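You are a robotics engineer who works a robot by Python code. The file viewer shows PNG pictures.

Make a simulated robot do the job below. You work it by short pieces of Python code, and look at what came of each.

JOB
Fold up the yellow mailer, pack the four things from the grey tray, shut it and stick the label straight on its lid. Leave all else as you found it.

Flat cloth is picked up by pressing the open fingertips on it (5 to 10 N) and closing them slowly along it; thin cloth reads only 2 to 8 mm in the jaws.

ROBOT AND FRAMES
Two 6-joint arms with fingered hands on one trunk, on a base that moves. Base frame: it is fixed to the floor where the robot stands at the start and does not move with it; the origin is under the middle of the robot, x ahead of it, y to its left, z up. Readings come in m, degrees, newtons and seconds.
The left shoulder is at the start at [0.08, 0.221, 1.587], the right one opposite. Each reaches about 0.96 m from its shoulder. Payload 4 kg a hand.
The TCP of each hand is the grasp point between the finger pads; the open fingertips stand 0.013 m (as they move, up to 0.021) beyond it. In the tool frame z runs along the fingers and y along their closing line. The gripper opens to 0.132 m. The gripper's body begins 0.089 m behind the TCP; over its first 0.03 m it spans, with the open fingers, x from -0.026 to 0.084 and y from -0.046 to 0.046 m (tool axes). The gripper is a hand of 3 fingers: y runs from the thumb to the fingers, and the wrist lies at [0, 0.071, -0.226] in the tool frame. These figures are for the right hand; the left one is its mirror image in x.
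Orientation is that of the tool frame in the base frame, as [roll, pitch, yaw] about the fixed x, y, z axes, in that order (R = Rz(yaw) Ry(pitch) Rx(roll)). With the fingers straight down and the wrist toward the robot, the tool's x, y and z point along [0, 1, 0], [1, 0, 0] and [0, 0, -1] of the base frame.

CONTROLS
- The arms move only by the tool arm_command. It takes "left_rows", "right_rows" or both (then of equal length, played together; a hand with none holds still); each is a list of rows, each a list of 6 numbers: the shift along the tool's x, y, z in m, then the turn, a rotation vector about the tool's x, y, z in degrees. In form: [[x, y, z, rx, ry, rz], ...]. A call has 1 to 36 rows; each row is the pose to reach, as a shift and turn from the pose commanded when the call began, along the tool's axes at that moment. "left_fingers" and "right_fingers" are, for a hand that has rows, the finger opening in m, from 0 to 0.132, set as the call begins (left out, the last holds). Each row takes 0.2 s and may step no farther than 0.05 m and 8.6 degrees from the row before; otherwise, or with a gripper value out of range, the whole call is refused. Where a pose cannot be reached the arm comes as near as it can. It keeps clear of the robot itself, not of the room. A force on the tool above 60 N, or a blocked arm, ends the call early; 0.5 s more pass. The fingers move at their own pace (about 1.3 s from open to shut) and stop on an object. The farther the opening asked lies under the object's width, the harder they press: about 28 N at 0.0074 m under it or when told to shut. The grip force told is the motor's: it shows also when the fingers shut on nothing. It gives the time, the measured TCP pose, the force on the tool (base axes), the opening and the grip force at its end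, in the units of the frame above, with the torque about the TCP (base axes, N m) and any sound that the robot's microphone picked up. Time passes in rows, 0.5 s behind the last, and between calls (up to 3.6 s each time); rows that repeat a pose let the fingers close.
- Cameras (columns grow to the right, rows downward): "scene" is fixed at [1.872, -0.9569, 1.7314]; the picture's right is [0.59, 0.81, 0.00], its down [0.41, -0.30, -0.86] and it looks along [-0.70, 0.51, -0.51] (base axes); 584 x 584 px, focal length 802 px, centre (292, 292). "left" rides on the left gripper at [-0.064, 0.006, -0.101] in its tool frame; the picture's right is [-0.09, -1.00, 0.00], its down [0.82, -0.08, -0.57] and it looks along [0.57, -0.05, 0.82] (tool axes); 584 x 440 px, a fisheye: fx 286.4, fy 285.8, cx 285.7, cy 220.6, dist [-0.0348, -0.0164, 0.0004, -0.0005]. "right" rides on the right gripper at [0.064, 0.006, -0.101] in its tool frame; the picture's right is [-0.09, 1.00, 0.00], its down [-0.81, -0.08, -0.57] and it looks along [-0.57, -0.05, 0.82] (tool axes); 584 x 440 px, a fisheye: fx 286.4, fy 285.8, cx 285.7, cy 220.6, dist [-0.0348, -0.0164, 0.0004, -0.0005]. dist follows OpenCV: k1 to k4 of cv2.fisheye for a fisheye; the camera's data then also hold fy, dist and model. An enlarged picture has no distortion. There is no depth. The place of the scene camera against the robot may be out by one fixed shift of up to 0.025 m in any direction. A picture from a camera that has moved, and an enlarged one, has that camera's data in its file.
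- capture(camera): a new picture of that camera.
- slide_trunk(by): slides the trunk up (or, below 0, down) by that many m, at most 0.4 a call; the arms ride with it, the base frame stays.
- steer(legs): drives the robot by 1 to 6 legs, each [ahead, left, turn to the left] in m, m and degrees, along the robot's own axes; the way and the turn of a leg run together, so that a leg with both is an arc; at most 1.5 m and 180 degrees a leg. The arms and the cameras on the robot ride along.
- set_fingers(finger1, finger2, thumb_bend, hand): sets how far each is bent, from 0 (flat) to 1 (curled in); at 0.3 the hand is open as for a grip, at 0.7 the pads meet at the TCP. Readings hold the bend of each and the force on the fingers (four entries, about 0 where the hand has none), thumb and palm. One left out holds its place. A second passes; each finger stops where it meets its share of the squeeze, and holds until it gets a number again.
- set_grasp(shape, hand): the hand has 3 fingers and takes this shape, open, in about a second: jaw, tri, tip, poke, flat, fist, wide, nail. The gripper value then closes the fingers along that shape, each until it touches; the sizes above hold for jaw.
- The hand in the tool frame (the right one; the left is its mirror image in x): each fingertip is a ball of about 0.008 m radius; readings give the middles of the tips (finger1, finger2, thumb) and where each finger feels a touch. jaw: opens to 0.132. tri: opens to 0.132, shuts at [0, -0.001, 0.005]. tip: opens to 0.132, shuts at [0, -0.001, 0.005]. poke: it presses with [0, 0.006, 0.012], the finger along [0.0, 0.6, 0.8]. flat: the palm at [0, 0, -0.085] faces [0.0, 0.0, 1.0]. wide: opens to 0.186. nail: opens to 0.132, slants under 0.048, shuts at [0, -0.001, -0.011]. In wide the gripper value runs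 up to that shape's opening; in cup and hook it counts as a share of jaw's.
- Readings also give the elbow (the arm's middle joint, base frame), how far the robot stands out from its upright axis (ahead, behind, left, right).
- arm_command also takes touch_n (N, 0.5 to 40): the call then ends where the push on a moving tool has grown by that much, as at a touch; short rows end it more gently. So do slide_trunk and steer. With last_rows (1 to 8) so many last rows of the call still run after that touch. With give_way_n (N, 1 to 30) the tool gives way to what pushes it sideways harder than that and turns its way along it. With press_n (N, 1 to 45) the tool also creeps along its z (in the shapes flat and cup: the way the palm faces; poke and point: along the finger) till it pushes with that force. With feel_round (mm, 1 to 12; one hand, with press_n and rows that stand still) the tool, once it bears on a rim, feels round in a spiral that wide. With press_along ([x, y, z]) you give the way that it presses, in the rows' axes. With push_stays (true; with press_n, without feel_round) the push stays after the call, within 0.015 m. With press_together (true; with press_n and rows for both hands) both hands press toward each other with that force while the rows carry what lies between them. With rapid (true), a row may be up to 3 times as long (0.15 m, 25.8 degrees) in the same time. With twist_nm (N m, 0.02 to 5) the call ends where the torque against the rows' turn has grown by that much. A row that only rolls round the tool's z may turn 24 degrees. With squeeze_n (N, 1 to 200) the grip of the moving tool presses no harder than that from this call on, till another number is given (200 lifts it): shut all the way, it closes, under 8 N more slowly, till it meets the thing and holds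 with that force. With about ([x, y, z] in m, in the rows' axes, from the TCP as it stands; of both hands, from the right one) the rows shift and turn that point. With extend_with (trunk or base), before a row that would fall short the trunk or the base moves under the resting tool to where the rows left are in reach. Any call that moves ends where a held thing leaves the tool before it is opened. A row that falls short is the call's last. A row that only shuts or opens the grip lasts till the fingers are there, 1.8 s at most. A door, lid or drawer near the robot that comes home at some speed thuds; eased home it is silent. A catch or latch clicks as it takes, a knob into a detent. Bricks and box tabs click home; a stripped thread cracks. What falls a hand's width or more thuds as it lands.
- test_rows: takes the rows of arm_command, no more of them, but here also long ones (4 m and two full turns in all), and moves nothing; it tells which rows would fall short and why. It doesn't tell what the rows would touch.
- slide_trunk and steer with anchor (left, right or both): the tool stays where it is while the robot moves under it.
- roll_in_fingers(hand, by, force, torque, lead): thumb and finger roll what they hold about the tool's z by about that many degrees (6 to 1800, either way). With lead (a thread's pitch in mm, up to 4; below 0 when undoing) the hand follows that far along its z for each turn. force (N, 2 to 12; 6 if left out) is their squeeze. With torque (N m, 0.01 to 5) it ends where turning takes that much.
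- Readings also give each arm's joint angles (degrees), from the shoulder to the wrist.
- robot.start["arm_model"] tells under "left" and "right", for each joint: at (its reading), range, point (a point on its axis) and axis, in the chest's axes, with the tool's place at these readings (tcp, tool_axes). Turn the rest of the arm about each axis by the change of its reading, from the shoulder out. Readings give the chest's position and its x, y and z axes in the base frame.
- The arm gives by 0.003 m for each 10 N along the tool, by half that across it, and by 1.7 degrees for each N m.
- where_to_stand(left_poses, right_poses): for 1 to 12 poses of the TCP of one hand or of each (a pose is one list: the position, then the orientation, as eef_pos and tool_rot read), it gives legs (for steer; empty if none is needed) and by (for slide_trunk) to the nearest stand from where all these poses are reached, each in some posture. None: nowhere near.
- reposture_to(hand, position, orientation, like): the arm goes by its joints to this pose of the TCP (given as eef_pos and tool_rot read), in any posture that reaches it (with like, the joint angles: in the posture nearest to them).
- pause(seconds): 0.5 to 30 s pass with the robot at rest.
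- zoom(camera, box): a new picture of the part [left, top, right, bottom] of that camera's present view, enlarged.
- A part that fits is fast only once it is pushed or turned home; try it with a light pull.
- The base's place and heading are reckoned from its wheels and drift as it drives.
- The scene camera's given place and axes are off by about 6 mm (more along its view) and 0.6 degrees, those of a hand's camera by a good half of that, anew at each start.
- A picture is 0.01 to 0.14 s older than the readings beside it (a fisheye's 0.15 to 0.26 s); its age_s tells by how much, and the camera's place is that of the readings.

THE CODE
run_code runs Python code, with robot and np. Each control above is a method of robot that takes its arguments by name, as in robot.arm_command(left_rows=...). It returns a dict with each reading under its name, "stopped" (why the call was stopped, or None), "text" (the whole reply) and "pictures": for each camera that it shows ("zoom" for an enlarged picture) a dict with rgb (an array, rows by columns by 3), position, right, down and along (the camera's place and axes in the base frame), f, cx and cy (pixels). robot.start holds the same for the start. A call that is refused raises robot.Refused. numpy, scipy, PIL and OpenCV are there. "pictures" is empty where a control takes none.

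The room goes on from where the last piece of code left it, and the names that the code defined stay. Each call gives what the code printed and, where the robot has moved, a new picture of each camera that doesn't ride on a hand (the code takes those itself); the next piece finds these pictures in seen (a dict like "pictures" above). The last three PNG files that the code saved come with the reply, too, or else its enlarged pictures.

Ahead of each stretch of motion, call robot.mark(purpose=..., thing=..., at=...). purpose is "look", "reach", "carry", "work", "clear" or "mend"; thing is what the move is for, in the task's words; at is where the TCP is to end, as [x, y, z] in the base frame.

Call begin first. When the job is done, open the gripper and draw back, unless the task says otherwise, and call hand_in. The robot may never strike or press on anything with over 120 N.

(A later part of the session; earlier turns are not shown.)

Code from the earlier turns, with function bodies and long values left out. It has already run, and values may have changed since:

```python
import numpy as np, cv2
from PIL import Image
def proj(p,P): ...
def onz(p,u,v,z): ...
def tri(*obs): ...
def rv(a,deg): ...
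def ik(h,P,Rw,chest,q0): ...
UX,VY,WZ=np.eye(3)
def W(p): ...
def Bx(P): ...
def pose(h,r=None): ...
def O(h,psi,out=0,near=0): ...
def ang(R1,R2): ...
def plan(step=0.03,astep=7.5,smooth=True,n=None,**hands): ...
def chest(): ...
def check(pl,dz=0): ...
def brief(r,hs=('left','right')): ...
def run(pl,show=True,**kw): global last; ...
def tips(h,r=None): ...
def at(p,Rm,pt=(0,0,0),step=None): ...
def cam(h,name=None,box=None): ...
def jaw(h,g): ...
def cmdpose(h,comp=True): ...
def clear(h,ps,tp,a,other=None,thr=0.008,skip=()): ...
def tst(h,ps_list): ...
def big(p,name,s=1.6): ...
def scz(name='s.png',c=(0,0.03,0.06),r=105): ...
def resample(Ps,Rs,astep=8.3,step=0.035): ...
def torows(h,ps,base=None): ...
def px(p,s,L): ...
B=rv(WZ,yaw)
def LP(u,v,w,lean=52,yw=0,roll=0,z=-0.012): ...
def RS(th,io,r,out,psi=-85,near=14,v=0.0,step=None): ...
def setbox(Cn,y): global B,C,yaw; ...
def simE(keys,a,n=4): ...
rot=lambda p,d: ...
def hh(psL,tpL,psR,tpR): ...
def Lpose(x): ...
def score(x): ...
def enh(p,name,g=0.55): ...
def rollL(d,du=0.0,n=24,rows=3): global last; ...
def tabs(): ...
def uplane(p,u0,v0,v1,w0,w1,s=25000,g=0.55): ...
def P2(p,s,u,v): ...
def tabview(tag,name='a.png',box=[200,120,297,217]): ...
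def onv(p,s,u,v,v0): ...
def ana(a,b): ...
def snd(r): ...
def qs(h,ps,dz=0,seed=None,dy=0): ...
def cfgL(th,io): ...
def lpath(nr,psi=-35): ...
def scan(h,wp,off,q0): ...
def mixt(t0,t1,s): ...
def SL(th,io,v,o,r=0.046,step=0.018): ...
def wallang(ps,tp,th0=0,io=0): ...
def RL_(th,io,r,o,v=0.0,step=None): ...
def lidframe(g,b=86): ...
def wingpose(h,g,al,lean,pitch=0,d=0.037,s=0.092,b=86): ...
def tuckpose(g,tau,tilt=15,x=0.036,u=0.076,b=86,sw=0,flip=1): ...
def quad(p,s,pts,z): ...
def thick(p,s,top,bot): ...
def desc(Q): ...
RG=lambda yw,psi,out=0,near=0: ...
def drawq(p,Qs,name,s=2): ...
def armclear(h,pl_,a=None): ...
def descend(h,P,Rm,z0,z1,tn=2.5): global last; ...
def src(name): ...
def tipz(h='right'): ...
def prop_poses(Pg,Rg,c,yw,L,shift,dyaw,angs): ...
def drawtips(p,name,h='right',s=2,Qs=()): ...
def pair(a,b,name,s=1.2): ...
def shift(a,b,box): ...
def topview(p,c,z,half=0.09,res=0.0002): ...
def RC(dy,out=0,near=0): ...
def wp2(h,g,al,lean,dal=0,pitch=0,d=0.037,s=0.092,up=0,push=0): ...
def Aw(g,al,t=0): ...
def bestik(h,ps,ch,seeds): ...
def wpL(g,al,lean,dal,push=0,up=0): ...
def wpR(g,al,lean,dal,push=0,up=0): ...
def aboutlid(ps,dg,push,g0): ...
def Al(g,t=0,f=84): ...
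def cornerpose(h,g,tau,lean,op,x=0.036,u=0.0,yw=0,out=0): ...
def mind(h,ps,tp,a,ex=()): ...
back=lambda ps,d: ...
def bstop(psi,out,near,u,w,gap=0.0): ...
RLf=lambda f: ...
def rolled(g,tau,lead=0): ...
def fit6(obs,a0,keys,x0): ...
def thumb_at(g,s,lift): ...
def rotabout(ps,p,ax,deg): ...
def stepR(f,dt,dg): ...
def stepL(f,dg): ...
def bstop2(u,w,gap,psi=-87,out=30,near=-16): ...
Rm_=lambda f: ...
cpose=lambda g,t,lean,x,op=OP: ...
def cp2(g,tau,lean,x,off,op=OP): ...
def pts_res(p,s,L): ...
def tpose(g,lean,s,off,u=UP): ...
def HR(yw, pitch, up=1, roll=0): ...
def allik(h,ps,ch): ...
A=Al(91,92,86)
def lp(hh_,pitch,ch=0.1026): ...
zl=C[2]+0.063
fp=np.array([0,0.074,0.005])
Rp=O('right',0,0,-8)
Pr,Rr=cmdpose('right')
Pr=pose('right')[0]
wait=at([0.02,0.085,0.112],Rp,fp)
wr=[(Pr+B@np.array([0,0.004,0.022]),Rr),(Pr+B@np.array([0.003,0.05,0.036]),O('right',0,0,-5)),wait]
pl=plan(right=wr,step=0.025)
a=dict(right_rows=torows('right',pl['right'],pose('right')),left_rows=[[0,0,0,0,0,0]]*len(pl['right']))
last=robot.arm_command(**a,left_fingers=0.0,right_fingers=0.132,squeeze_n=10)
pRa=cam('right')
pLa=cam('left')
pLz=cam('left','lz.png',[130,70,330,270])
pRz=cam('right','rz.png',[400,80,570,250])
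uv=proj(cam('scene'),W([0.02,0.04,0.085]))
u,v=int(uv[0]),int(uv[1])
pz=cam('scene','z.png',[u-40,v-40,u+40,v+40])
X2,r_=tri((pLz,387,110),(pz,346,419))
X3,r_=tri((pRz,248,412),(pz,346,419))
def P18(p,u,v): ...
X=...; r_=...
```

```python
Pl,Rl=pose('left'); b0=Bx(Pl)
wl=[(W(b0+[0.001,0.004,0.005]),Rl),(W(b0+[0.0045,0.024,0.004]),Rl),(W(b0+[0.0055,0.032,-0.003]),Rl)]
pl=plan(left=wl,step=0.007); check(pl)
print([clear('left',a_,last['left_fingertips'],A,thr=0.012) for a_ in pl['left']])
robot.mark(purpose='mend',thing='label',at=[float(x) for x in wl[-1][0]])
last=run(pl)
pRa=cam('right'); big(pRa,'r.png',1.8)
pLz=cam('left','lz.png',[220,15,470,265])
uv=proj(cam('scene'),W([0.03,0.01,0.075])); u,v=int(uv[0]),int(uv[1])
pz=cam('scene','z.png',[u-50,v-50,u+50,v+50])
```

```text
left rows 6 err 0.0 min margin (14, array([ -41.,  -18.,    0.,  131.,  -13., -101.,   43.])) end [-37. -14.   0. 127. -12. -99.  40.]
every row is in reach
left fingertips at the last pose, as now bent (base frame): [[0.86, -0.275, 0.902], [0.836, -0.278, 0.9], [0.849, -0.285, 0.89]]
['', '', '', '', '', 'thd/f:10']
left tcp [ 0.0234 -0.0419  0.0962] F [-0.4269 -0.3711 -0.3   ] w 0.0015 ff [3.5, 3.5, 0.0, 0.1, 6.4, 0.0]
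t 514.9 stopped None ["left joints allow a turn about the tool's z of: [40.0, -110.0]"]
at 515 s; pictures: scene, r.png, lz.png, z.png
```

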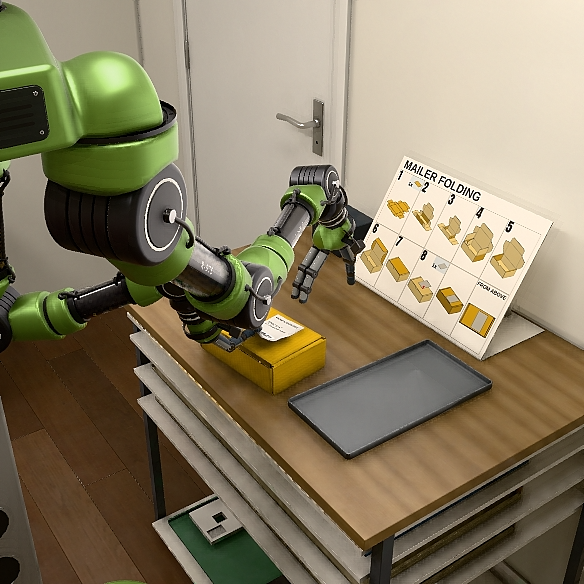

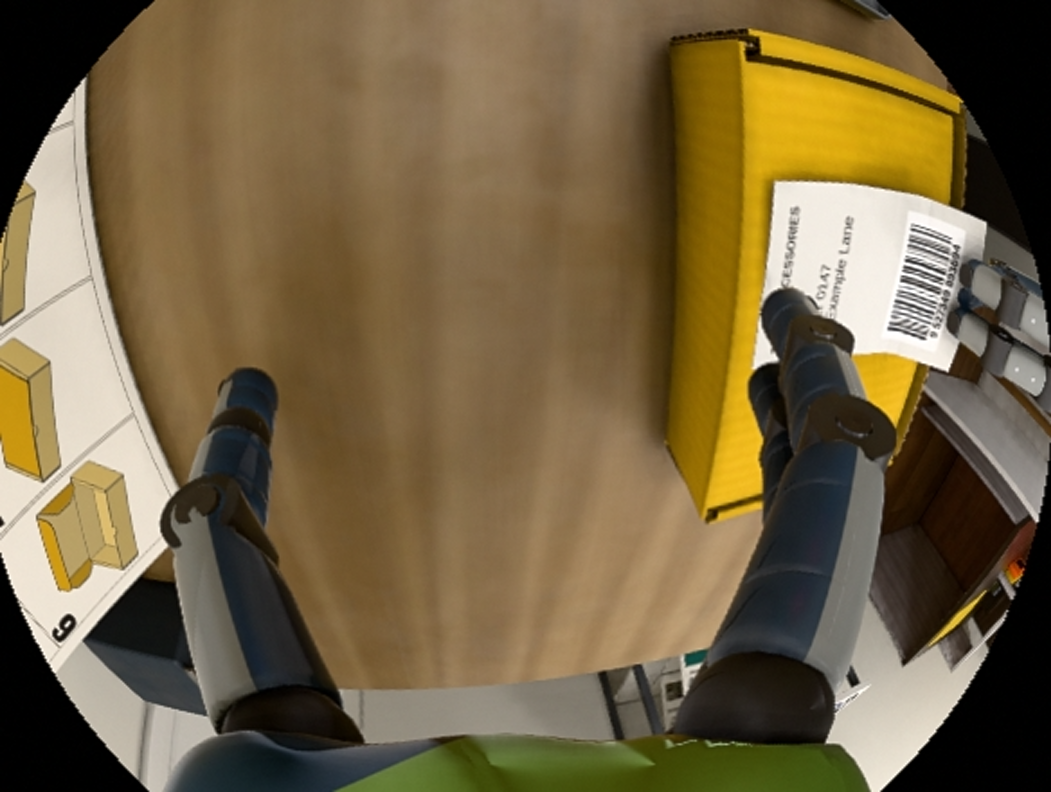

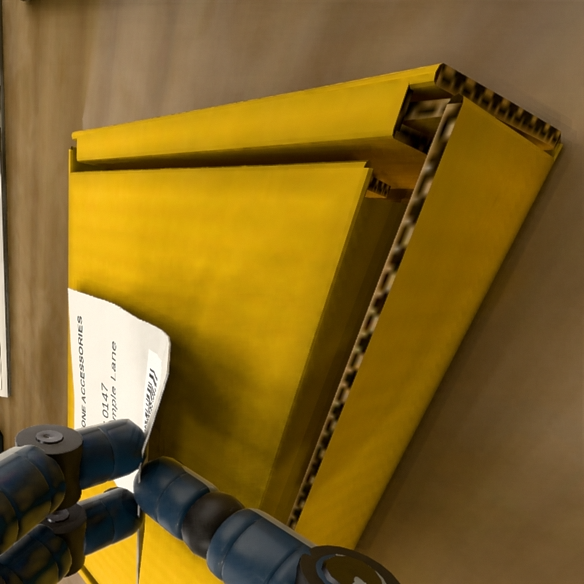

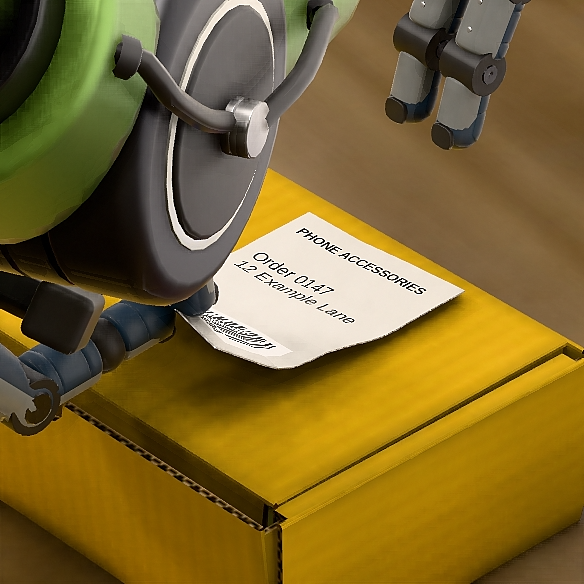

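```python
R_={}
for k,(a_,b_,c_) in {'labFR':((774,181),(68,288),(464,291)),'lidBR':((747,61),(70,172),(540,341)),'lidFR':((953,117),(369,161),(275,509))}.items():
    X,r_=tri(P18(pRa,*a_),(pLz,*b_),(pz,*c_)); R_[k]=Bx(X); print(k,np.round(Bx(X),4),np.round(r_,4))
X,r_=tri(P18(pRa,752,369),(pz,308,211)); print('FL',np.round(Bx(X),4),r_)
X2,r_=tri(P18(pRa,774,181),(pz,464,291)); print('FR',np.round(Bx(X2),4),r_)
d=Bx(X2)-Bx(X); print(np.degrees(np.arctan2(d[1],d[0])),np.linalg.norm(d))
Q=np.array([Bx(x) for x in quad(pRa,1.8,[(745,61),(743,200),(733,370),(708,510)],zl)]); print(np.round(Q,4))
```

```text
labFR [0.0582 0.0597 0.0677] [0.0024 0.0022 0.0002]
lidBR [0.0975 0.0637 0.064 ] [0.003  0.0036 0.0044]
lidFR [ 0.1019 -0.0637  0.0621] [0.0027 0.0018 0.0013]
FL [-0.0196  0.0581  0.0645] [np.float64(0.0009763610157697953), np.float64(0.000976361015769595)]
FR [0.0569 0.0599 0.0677] [np.float64(0.0011826116457065994), np.float64(0.0011826116457062657)]
1.309599222011334 0.07655170101437513
[[ 0.0973  0.0674  0.063 ]
 [ 0.0477  0.0687  0.063 ]
 [-0.0208  0.0658  0.063 ]
 [-0.102   0.0645  0.063 ]]
at 515 s; pictures: none, as the robot has not moved
```

```python
Rp=O('right',0,0,-13)
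wr=[at([0.02,0.05,0.098],O('right',0,0,-11),fp),at([0.02,0.036,0.086],Rp,fp),at([0.02,0.034,0.077],Rp,fp)]
pl=plan(right=wr,step=0.018); check(pl)
Pl,Rl=pose('left')
for a_ in pl['right']: print(np.round(Bx(a_[0]),3),clear('right',a_,last['right_fingertips'],A,other=('left',(Pl,Rl),last['left_fingertips']),thr=0.015))
robot.mark(purpose='work',thing='label',at=[float(x) for x in wr[-1][0]-[0,0,0.006]])
last=run(pl)
dn=lambda h:[float(x) for x in pose(h)[1].T@np.array([0,0,-1.])]
if not last['stopped']:
    last=robot.arm_command(right_rows=[[0,0,0,0,0,0]]*6,press_n=8,push_stays=True,press_along=dn('right'))
    brief(last); tipz('right'); print(tips('right'))
pRa=cam('right'); big(pRa,'r.png',1.8)
pLz=cam('left','lz.png',[170,50,390,270])
uv=proj(cam('scene'),W([0.03,0.01,0.075])); u,v=int(uv[0]),int(uv[1])
pz=cam('scene','z.png',[u-50,v-50,u+50,v+50])
```

```text
right rows 4 err 0.0 min margin (17, array([ -31.,   39.,    0.,   65.,  -13.,  -76., -155.])) end [ -32.   35.    0.   67.  -12.  -77. -154.]
every row is in reach
right fingertips at the last pose, as now bent (base frame): [[0.85, -0.204, 0.881], [0.826, -0.206, 0.881], [0.828, -0.06, 0.848]]
[0.02  0.141 0.099] 
[0.02  0.127 0.091] 
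[0.02  0.113 0.08 ] 
[0.02  0.107 0.065] f1T/l:8 f2T/l:9
right tcp [0.0199 0.1075 0.0641] F [-0.1277 -0.392  -0.3   ] w 0.1303 ff [0.0, 0.0, 0.1, 0.1, 0.0, 0.1]
t 516.3 stopped None ["right joints allow a turn about the tool's z of: [80.0, -10.0]"]
left tcp [ 0.0238 -0.0425  0.0963] F [ 0.4779 -0.3341  0.1   ] w 0.0021 ff [2.6, 4.6, 0.1, 0.1, 7.1, 0.0]
right tcp [0.019  0.1073 0.0539] F [0.0698 0.9976 6.5   ] w 0.1314 ff [3.0, 4.2, 0.0, 0.1, 0.0, 0.1]
t 518.1 stopped None ["right joints allow a turn about the tool's z of: [70.0, -10.0]"]
tcp [ 0.8315 -0.1321  0.8576] tipz [np.float64(0.8717), np.float64(0.871), np.float64(0.8358)] y [ 0.0762  0.0764 -0.0756] w 0.1314 ff [3.0, 4.2, 0.0, 0.1, 0.0, 0.1]
touch rel (mm) [array([-1.1, -2.5,  5.9]), array([ 0.1, -2.6,  5.4]), None]
[[0.0313 0.0324 0.068 ]
 [0.0067 0.0319 0.0673]
 [0.0192 0.1799 0.0321]]
at 518 s; pictures: scene, r.png, lz.png, z.png
```

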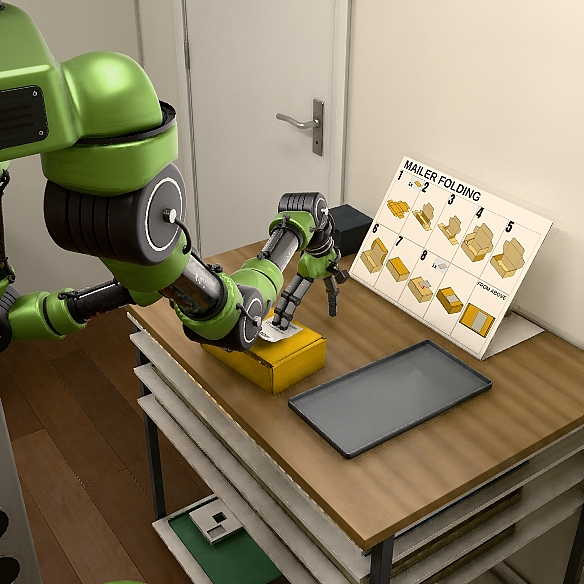

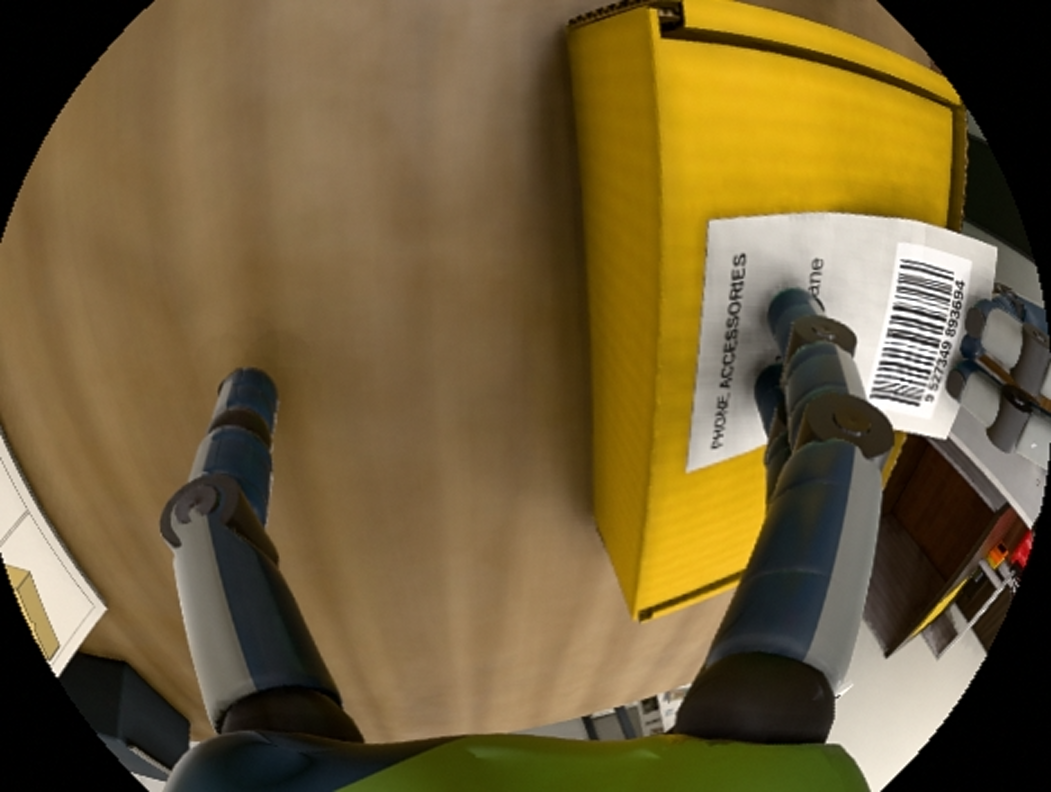

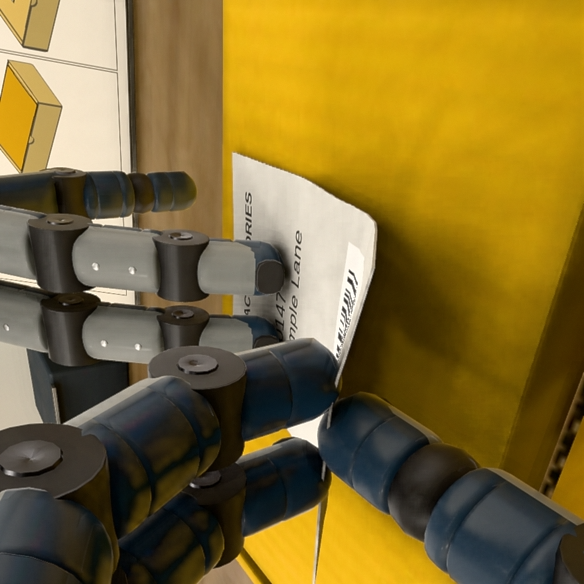

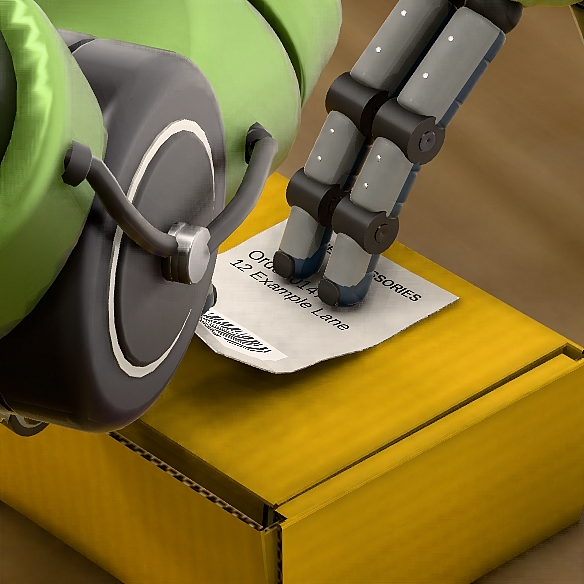

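```python
Q=np.array([Bx(x) for x in quad(pRa,1.8,[(709,219),(687,472),(661,38),(661,219),(648,472),(952,108)],zl)]); print(np.round(Q,4))
Pl,Rl=pose('left'); b0=Bx(Pl)
ps=[(Pl,Rl),(Pl,Rl)]+[(W(b0+[0,-0.004*k,0]),Rl) for k in range(1,6)]
print([clear('left',a_,jaw('left',0.013),A,thr=0.012) for a_ in (ps[0],ps[-1])])
robot.mark(purpose='clear',thing='label',at=[float(x) for x in ps[-1][0]])
last=run({'left':ps},left_fingers=0.015,touch_n=4); brief(last,['right']); tipz('left')
pRa=cam('right'); big(pRa,'r.png',1.8)
pLz=cam('left','lz.png',[170,50,390,270])
pz=cam('scene','z.png',[u-50,v-50,u+50,v+50])
```

```text
[[ 0.0536  0.0551  0.063 ]
 [-0.026   0.0541  0.063 ]
 [ 0.0964  0.0662  0.063 ]
 [ 0.0545  0.0682  0.063 ]
 [-0.021   0.0682  0.063 ]
 [ 0.099  -0.0649  0.063 ]]
['thd/f:6 thd/t:11 thd/l:12', 'thd/f:9 thT/f:10']
left tcp [ 0.0251 -0.0438  0.0955] F [-0.5427  0.8399 -0.8   ] w 0.0193 ff [0.0, 0.1, 0.1, 0.0, 0.7, 0.1]
t 520.1 stopped stopped in row 5 (left hand): the force on the tool changed by as much as was asked; the commanded pose now lies on the row's line, as far along as the tool got ["left joints allow a turn about the tool's z of: [30.0, -110.0]", "stopped in row 5 (left hand): the force on the tool changed by as much as was asked; the commanded pose now lies on the row's line, as far along as the tool got"]
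right tcp [0.0198 0.1076 0.0548] F [ 0.0809 -1.7098  9.    ] w 0.1314 ff [4.3, 4.9, 0.0, 0.1, 0.0, 0.0]
t 520.1 stopped stopped in row 5 (left hand): the force on the tool changed by as much as was asked; the commanded pose now lies on the row's line, as far along as the tool got ["left joints allow a turn about the tool's z of: [30.0, -110.0]", "stopped in row 5 (left hand): the force on the tool changed by as much as was asked; the commanded pose now lies on the row's line, as far along as the tool got"]
tcp [ 0.8481 -0.2824  0.8992] tipz [np.float64(0.9092), np.float64(0.9099), np.float64(0.88)] y [ 0.0148  0.0157 -0.0199] w 0.0193 ff [0.0, 0.1, 0.1, 0.0, 0.7, 0.1]
touch rel (mm) [None, None, array([ 0.7,  7.3, -0.7])]
at 520 s; pictures: scene, r.png, lz.png, z.png
```

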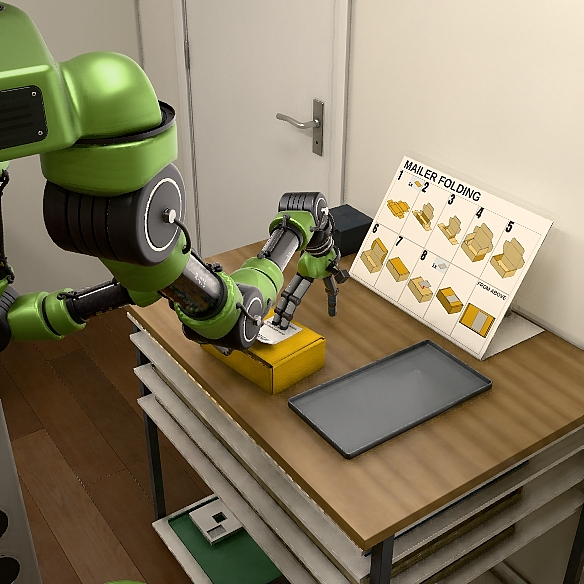

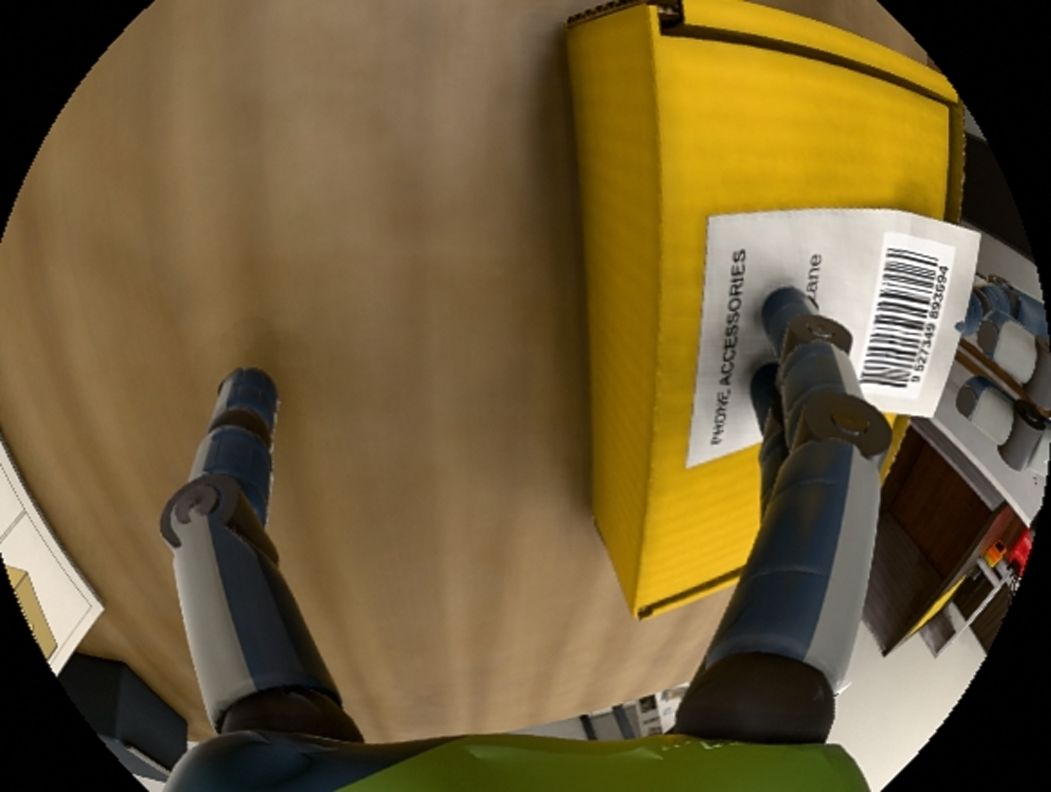

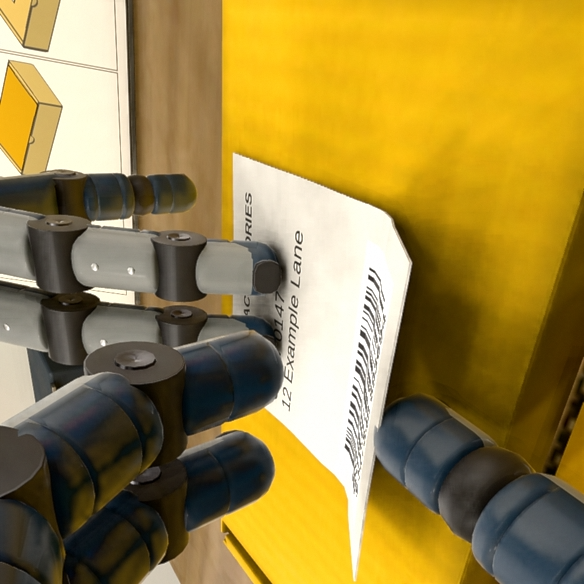

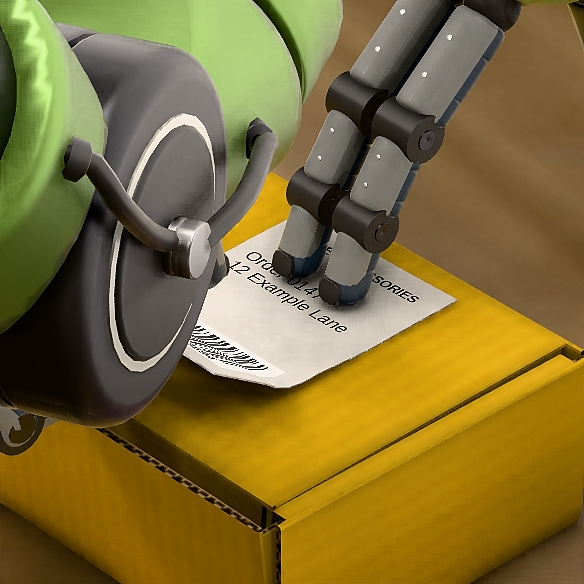

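```python
for k,(a_,b_) in {'labFR':((708,216),(233,152)),'kink':((895,210),(390,213)),'NR':((981,232),(412,262)),'NL':((933,417),(355,582))}.items():
    X,r_=tri(P18(pRa,*a_),(pLz,*b_)); print(k,np.round(Bx(X),4),np.round(r_,4))
X,r_=tri(P18(pRa,895,210),(pz,281,388)); print('kink rs',np.round(Bx(X),4),r_)
Q=np.array([Bx(x) for x in quad(pRa,1.8,[(708,216),(686,467),(659,34),(660,216),(648,467),(949,107)],zl)]); print(np.round(Q,4))
Q=np.array([Bx(onz(pz,a_,b_,zl)) for a_,b_ in [(456,300),(537,343),(273,510),(400,243),(584,352)]]); print(np.round(Q,4))
print(tips('left'))
im,f_=topview(pRa,W([0.02,0.0,0]),zl,half=0.10,res=0.00025); Image.fromarray(im).save('t.png')
im,f_=topview(pz,W([0.02,0.0,0]),zl,half=0.10,res=0.00025); Image.fromarray(im).save('t2.png')
pLz2=cam('left','lz2.png',[270,160,370,260])
```

```text
labFR [0.0563 0.0568 0.0644] [0.0023 0.0023]
kink [ 0.0576 -0.0208  0.0646] [0.0026 0.0026]
NR [ 0.0589 -0.0533  0.0861] [0.0026 0.0026]
NL [-0.0187 -0.0528  0.0853] [0.0026 0.0026]
kink rs [ 0.0559 -0.0208  0.0647] [np.float64(0.000982943443728195), np.float64(0.000982943443728056)]
[[ 0.0535  0.0554  0.063 ]
 [-0.0256  0.0546  0.063 ]
 [ 0.0971  0.0669  0.063 ]
 [ 0.0544  0.0686  0.063 ]
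 [-0.0207  0.0685  0.063 ]
 [ 0.0987 -0.0644  0.063 ]]
[[ 0.0555  0.059   0.063 ]
 [ 0.0924  0.0612  0.063 ]
 [ 0.1048 -0.0662  0.063 ]
 [ 0.0166  0.069   0.063 ]
 [ 0.1067  0.069   0.063 ]]
[[ 0.0373 -0.0317  0.1055]
 [ 0.0123 -0.0315  0.1062]
 [ 0.0258 -0.0505  0.0763]]
at 520 s; pictures: t.png, t2.png, lz2.png
```

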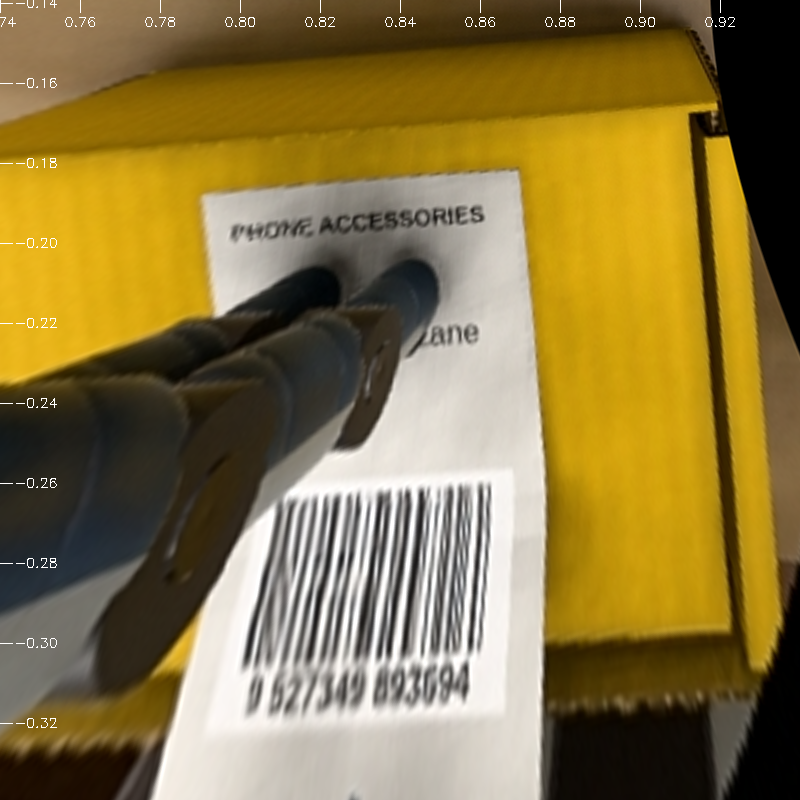

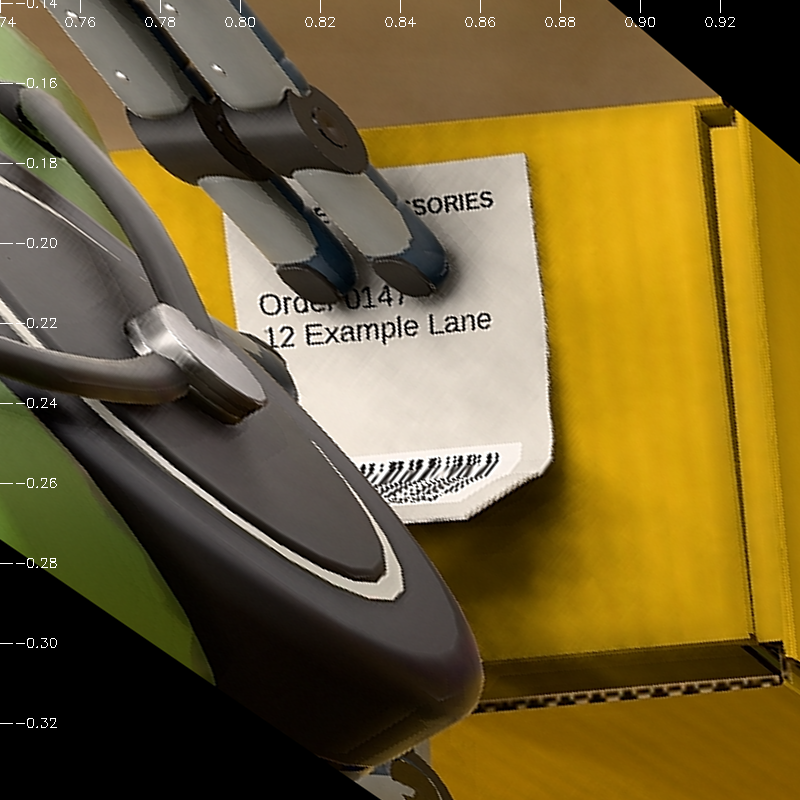

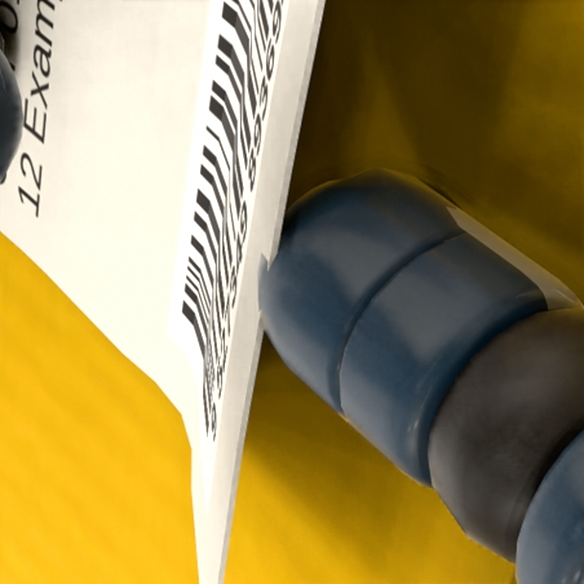

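```python
Pl,Rl=pose('left'); th=np.array(last['left_fingertips'][2]); T0=Pl+Rl@th
def lroll(dp):
    ps=[]
    for d_,k in zip((0.016,0.030,0.042,0.049,0.052),(0.25,0.5,0.75,0.92,1)):
        Rm=rv(B@UX,-dp*k)@Rl
        ps.append((T0+np.array([0,0,0.002*k])-Rm@(th+[0,-d_,0]),Rm))
    return ps
for dp in (0,6,10):
    ps=lroll(dp); print(dp,np.round(Bx(ps[-1][0]),3),np.degrees(np.arcsin(-ps[-1][1][2,2]))); check({'left':ps})
    print(clear('left',ps[-1],jaw('left',0.125),A,other=('right',pose('right'),last['right_fingertips']),thr=0.015))
```

```text
0 [ 0.025 -0.016  0.142] 32.09994525788148
left rows 5 err 0.0 min margin (8, array([ -34.,   -8.,    0.,  130.,  -12., -107.,   35.])) end [ -34.   -8.    0.  130.  -12. -107.   35.]
left hand would fall short: row 3, 4, 5 (row 3: the arm would meet the other arm; short by 0.01 m and 0.0 degrees; the last pose is in reach with the trunk moved by 0.05 m; with extend_with the robot looks for a place from which the rows are in reach)
left fingertips at the last pose, as now bent (base frame): [[0.857, -0.242, 0.956], [0.833, -0.244, 0.956], [0.847, -0.263, 0.927]]
thT/l:11 thT/t:12
6 [ 0.025 -0.01   0.138] 38.09966181186355
left rows 5 err 0.0 min margin (1, array([ -31.,   -4.,    0.,  128.,   -8., -114.,   33.])) end [ -31.   -4.    0.  128.   -8. -114.   33.]
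left hand would fall short: row 3, 4, 5 (row 3: the arm would meet the other arm; short by 0.014 m and 2.0 degrees; the last pose is in reach with the trunk moved by 0.05 m; with extend_with the robot looks for a place from which the rows are in reach)
left fingertips at the last pose, as now bent (base frame): [[0.857, -0.235, 0.951], [0.833, -0.237, 0.951], [0.847, -0.258, 0.924]]
thT/l:11 thT/t:12
10 [ 0.025 -0.006  0.135] 42.0994458513523
left rows 5 err 0.0 min margin (-3, array([ -29.,   -2.,    0.,  126.,   -5., -118.,   32.])) end [ -29.   -2.    0.  126.   -5. -118.   32.]
left hand would fall short: row 2, 3, 4, 5 (row 2: the arm would meet the other arm; short by 0.005 m and 1.0 degrees; the last pose is in reach with the trunk moved by 0.05 m; with extend_with the robot looks for a place from which the rows are in reach)
left fingertips at the last pose, as now bent (base frame): [[0.857, -0.23, 0.947], [0.833, -0.232, 0.947], [0.846, -0.255, 0.922]]
thT/l:11 thT/t:12
at 520 s; pictures: scene
```

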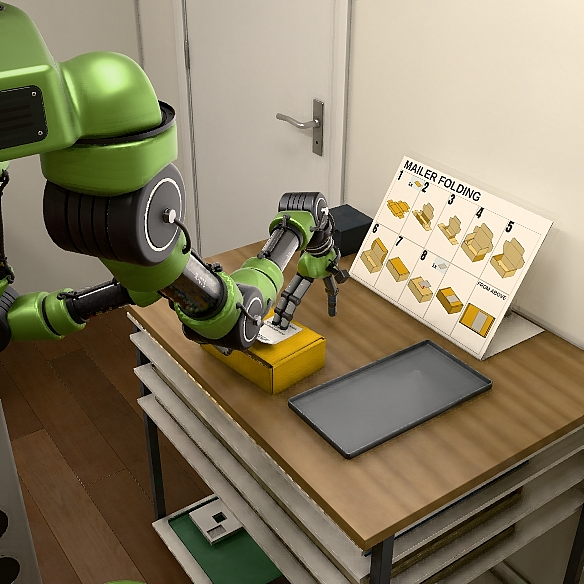

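```python
def lroll(dp,dyaw,droll=0):
    ps=[]
    for d_,k in zip((0.016,0.030,0.042,0.049,0.052),(0.25,0.5,0.75,0.92,1)):
        Rm=rv(WZ,dyaw*k)@rv(B@VY,droll*k)@rv(B@UX,-dp*k)@Rl
        ps.append((T0+np.array([0,0,0.002*k])-Rm@(th+[0,-d_,0]),Rm))
    return ps
for dp,dy_,dr in ((0,-8,0),(0,-15,0),(5,-15,0),(0,0,-10),(5,0,-15),(5,-8,-12),(10,-10,-18)):
    ps=lroll(dp,dy_,dr); q=last['left_joint angles']
    for a_ in ps: q,e,mg=ik('left',a_[0],a_[1],chest(),q)
    print(dp,dy_,dr,np.round(Bx(ps[-1][0]),3),np.round(q),round(mg),tst('left',ps)[:150])
```

```text
0 -8 0 [ 0.03  -0.016  0.142] [ -31.  -10.    0.  131.   -9. -105.   25.] 10 left hand would fall short: row 3, 4, 5 (row 3: the arm would meet the other arm; short by 0.005 m and 1.0 degrees; the last pose is in reach with the
0 -15 0 [ 0.034 -0.017  0.142] [ -28.  -11.    0.  132.   -6. -104.   17.] 11 left hand would fall short: row 5 (row 5: the arm would meet the other arm; short by 0.005 m and 2.0 degrees; the last pose is in reach with the trunk
5 -15 0 [ 0.035 -0.012  0.138] [ -27.   -7.    0.  130.   -4. -111.   16.] 4 left hand would fall short: row 3, 4, 5 (row 3: the arm would meet the other arm; short by 0.006 m and 2.0 degrees; the last pose is in reach with the
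0 0 -10 [ 0.014 -0.016  0.14 ] [ -27.  -12.    0.  133.   -1. -100.   34.] 14 left hand would fall short: row 3, 4, 5 (row 3: the arm would meet the other arm; short by 0.01 m and 2.0 degrees; the last pose is in reach with the 
5 0 -15 [ 0.009 -0.011  0.136] [ -20.  -11.    0.  132.    8. -103.   31.] 12 left hand would fall short: row 3, 4, 5 (row 3: the arm would meet the other arm; short by 0.013 m and 4.0 degrees; the last pose is in reach with the
5 -8 -12 [ 0.018 -0.009  0.137] [ -19.   -9.    0.  132.    8. -106.   22.] 9 every row is in reach
10 -10 -18 [ 0.015 -0.003  0.132] [ -12.   -7.    0.  129.   18. -111.   18.] 4 every row is in reach
at 520 s; pictures: scene
```

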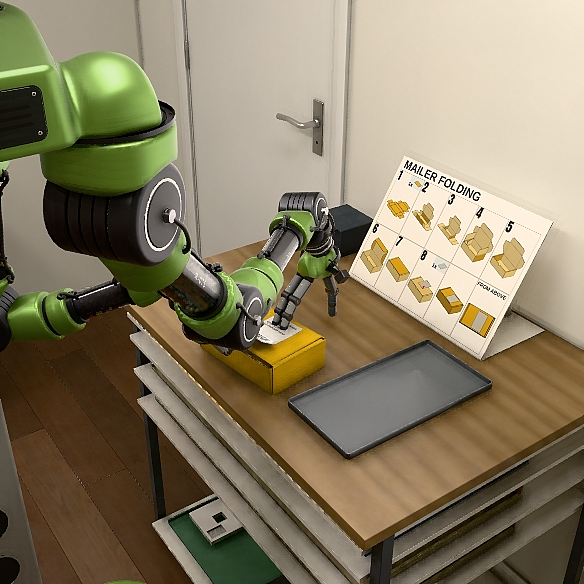

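```python
ps=[(p_+B@np.array([0.002*k,-0.003*k,0]),r_) for (p_,r_),k in zip(lroll(7,-11,-17),(0.25,0.5,0.75,0.92,1))]
check({'left':ps})
print(clear('left',ps[-1],jaw('left',0.125),A,other=('right',pose('right'),last['right_fingertips']),thr=0.015))
robot.mark(purpose='clear',thing='label',at=[float(x) for x in ps[-1][0]])
last=run({'left':ps},left_fingers=0.122); brief(last,['right']); tipz('left'); print(tips('left'))
pRa=cam('right'); big(pRa,'r.png',1.8)
pLa=cam('left'); big(pLa,'l.png',1.8)
pz=cam('scene','z.png',[u-50,v-50,u+50,v+50])
```

```text
left rows 5 err 0.0 min margin (8, array([ -14.,   -9.,    0.,  131.,   15., -107.,   17.])) end [ -14.   -9.    0.  131.   15. -107.   17.]
every row is in reach
left fingertips at the last pose, as now bent (base frame): [[0.85, -0.236, 0.95], [0.827, -0.234, 0.943], [0.843, -0.259, 0.921]]
thT/t:11 thT/l:11
left tcp [ 0.0188 -0.0101  0.1354] F [-0.4569  0.6334  0.2   ] w 0.1237 ff [0.1, 0.0, 0.0, 0.0, 0.0, 0.1]
t 521.7 stopped None ["left joints allow a turn about the tool's z of: [190.0, -140.0]"]
right tcp [0.0198 0.1075 0.0549] F [ 1.1992 -1.4873  7.3   ] w 0.1313 ff [3.5, 4.7, 0.0, 0.0, 0.0, 0.0]
t 521.7 stopped None ["left joints allow a turn about the tool's z of: [190.0, -140.0]"]
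tcp [ 0.8395 -0.2493  0.9391] tipz [np.float64(0.9895), np.float64(0.9833), np.float64(0.8828)] y [ 0.0678  0.0689 -0.0728] w 0.1237 ff [0.1, 0.0, 0.0, 0.0, 0.0, 0.1]
[[ 0.0253  0.0369  0.1858]
 [ 0.0021  0.0418  0.1796]
 [ 0.0277 -0.0555  0.0791]]
at 522 s; pictures: scene, r.png, l.png, z.png
```

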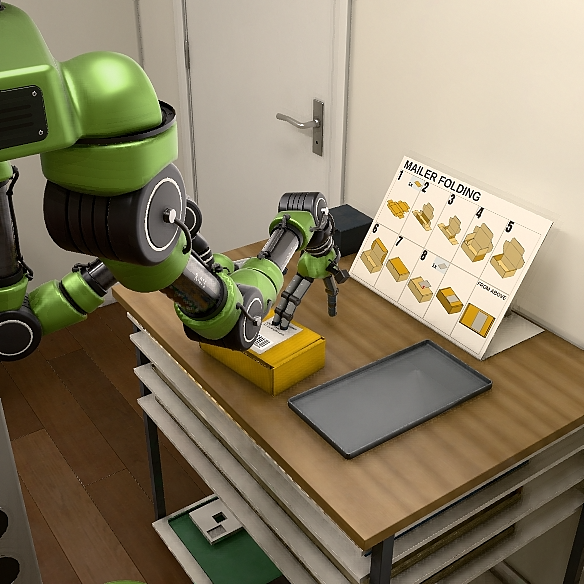

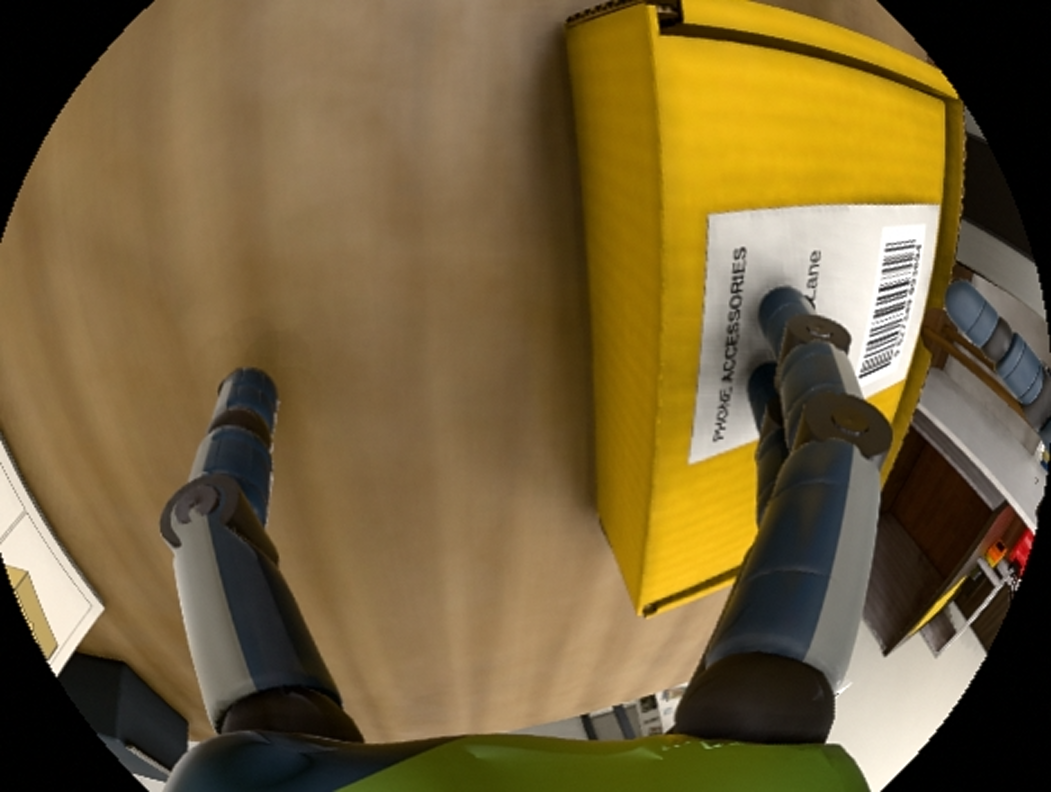

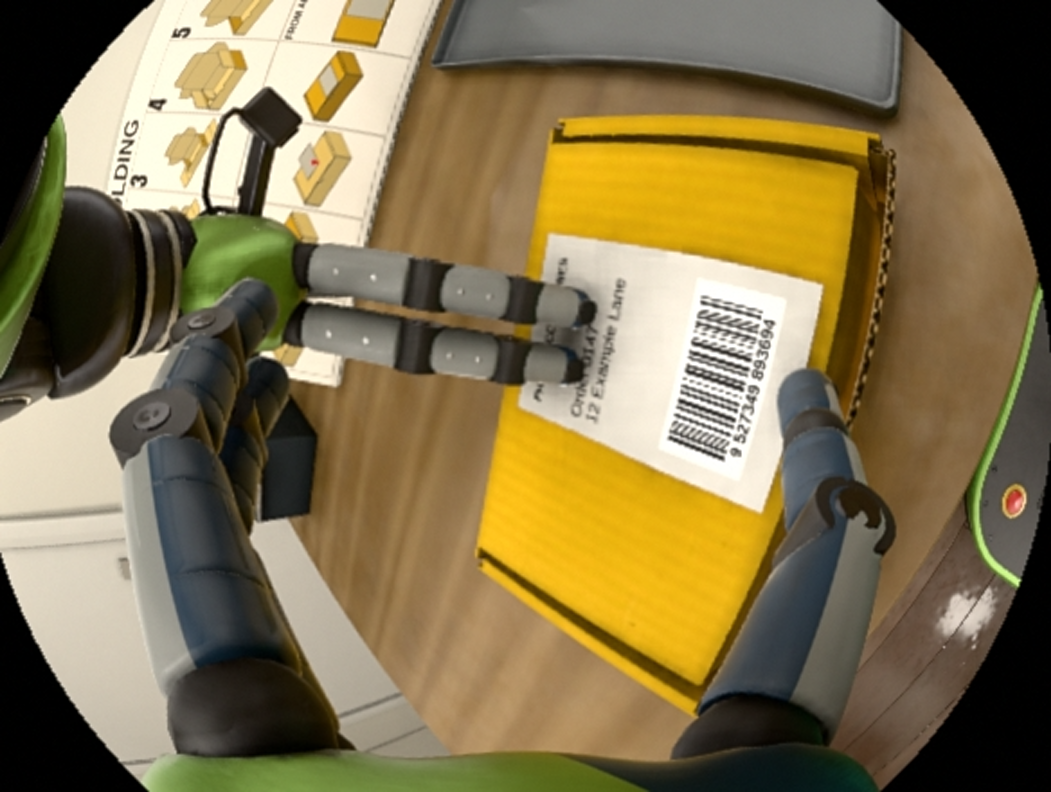

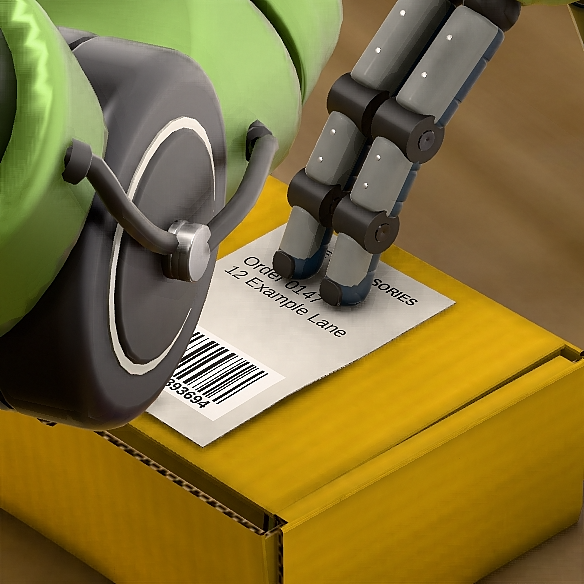

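```python
Lq=np.array([Bx(x) for x in quad(pLa,1.8,[(549,234),(519,407),(760,513),(822,283),(553,142),(855,168),(696,686),(483,551)],zl)]); print(np.round(Lq,4))
Rq=np.array([Bx(x) for x in quad(pRa,1.8,[(708,214),(689,463),(938,205),(659,35),(945,98),(644,610),(661,214)],zl)]); print(np.round(Rq,4))
cp,cR=chest(); Rl=pose('left')[1]
for yw in (-30,-50,-70):
    for pt in (50,57):
        Rm=HR(yw,pt); a_=at([-0.055,0.0,0.077],Rm)
        print(yw,pt,qs('left',a_),round(ang(Rm,Rl)),clear('left',a_,jaw('left',0.004),A,other=('right',at([-0.004,0.0,0.068],Rp,fp),last['right_fingertips']),thr=0.012))
```

```text
[[ 0.0581  0.0579  0.063 ]
 [-0.018   0.0545  0.063 ]
 [-0.0134 -0.0595  0.063 ]
 [ 0.0621 -0.0569  0.063 ]
 [ 0.0999  0.0666  0.063 ]
 [ 0.1016 -0.0622  0.063 ]
 [-0.0895 -0.0674  0.063 ]
 [-0.097   0.0583  0.063 ]]
[[ 0.054   0.0552  0.063 ]
 [-0.0242  0.0535  0.063 ]
 [ 0.0577 -0.0572  0.063 ]
 [ 0.0969  0.0667  0.063 ]
 [ 0.1016 -0.0609  0.063 ]
 [-0.1078  0.0613  0.063 ]
 [ 0.0549  0.0681  0.063 ]]
-30 50 (array([  -4.,   -5.,    0.,  122.,   -0., -117.,  -24.]), np.float64(0.0), -2) 32 thT/l:-1 thd/l:-1 thp/l:3 f1d/OTHER f2d:4 thp/wL:6 thp/t:6 thp/iL:9
-30 57 (array([  -6.,   -1.,    0.,  119.,   -3., -125.,  -24.]), np.float64(0.0), -10) 36 thT/l:-1 thd/l:1 f1d/OTHER f2d:3 f2T/l:10 f1T/l:10 thp/l:10 thp/wL:12
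-50 50 (array([   0.,   -2.,    0.,  119.,   -0., -117.,  -49.]), np.float64(0.0), -2) 49 thT/l:-1 thd/l:-1 thp/iL:0 thp/oL:1 thp/efL:2 thp/wL:2 thp/l:3
-50 57 (array([  -3.,    1.,    0.,  117.,   -6., -123.,  -49.]), np.float64(0.0), -8) 52 thT/l:-1 thd/l:1 f1d/OTHER f2d:5 thp/iL:6 thp/oL:8 thd/wL:9 thp/efL:9
-70 50 (array([   3.,    2.,    0.,  114.,   -0., -116.,  -71.]), np.float64(0.0), -1) 68 thT/l:-1 thp/oL:-1 thd/l:-1 thp/iL:0 thd/wL:2 thd/iL:3 thd/oL:6
-70 57 (array([  -1.,    4.,    0.,  114.,   -8., -120.,  -71.]), np.float64(0.0), -5) 70 thT/l:-1 thd/l:1 thp/oL:6 thd/wL:7 thd/iL:7 thp/iL:7 f2d/OTHER f2d:8
at 522 s; pictures: none, as the robot has not moved
```

```python
Pl,Rl=pose('left'); th=np.array(last['left_fingertips'][2]); rt=np.array(last['right_fingertips']); fp2=(rt[0]+rt[1])/2
Pr,Rr=pose('right')
lc=np.array([0.0185,-0.001]); al=np.radians(1.8)
def LP(a,b): return np.array([lc[0]+a*np.cos(al)-b*np.sin(al),lc[1]+a*np.sin(al)+b*np.cos(al)])
w0=Bx(Pr+Rr@fp2)[2]; print(Bx(Pr+Rr@fp2))
def RP(a,b): return at([*LP(a,b),w0],Rr,fp2)
for dr,dy_ in ((-12,0),(-20,0),(-20,-10),(-28,-5)):
    Rm=rv(WZ,dy_)@rv(B@VY,dr)@Rl; a_=at([-0.052,-0.015,0.073],Rm,th)
    rr=[RP(-0.023,0.05),RP(-0.023,-0.052),RP(0.023,-0.052)]
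    t=robot.test_rows(left_rows=torows('left',[a_]*4,(Pl,Rl)),right_rows=torows('right',[(Pr,Rr)]+rr,(Pr,Rr)))['text'].split('\n')[0][:200]
    print(dr,dy_,qs('left',a_),[clear('left',a_,last['left_fingertips'],A,other=('right',r_,rt),thr=0.010) for r_ in (rr[0],RP(-0.023,-0.015),rr[1])],t)
print([clear('right',r_,rt,A,thr=0.02) for r_ in rr],[qs('right',r_) for r_ in rr])
print(armclear('right',rr,A))
```

```text
[0.02   0.0349 0.0673]
-12 0 (array([  11.,   -7.,    0.,  124.,   33., -108.,   -1.]), np.float64(0.0), 7) ['thT/l:5', 'thT/l:5 f1T/OTHER box:9', 'thT/l:5 f1d/OTHER box:18'] every row is in reach
-20 0 (array([  16.,   -8.,    0.,  121.,   41., -107.,   -4.]), np.float64(0.0), 8) ['thT/l:5 thd/l:10', 'thT/l:5 thd/l:10 thT/OTHER f2d:18', 'thT/l:5 thd/l:10 thd/OTHER f2d:28'] every row is in reach
-20 -10 (array([  17.,   -3.,    0.,  116.,   43., -113.,  -12.]), np.float64(0.0), 2) ['thT/l:5 thd/l:10', 'thT/l:5 f1T/OTHER box:6 thd/l:10', 'thT/l:5 thd/l:10 f1d/OTHER box:20'] every row is in reach
-28 -5 (array([  21.,   -5.,    0.,  114.,   50., -110.,  -10.]), np.float64(0.0), 5) ['thT/l:5 thd/l:9', 'thT/l:5 thd/l:9 thT/OTHER f2d:18', 'thT/l:5 thd/l:9 thT/OTHER f2d:29'] every row is in reach
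['f2T/l:-2 f1T/l:-1 f2d/l:7 f1d/l:7 f1d/b:14 f1T/b:14 f2d/b:14', 'f2T/t:-1 f2T/l:0 f1T/l:0 f1T/t:1 f2T/f:8 f2d/l:8 f1d/l:9', 'f2T/l:0 f2T/t:0 f1T/l:0 f1T/t:2 f2d/l:8 f1d/l:9 f2T/f:10'] [(array([ -33.,   41.,    0.,   55.,  -12.,  -73., -151.]), np.float64(0.0), 21), (array([ -38.,   24.,    0.,   83.,  -14.,  -85., -149.]), np.float64(0.0), 23), (array([ -33.,   21.,    0.,   88.,  -12.,  -86., -154.]), np.float64(0.0), 18)]
[170, 149, 146]
at 522 s; pictures: scene
```

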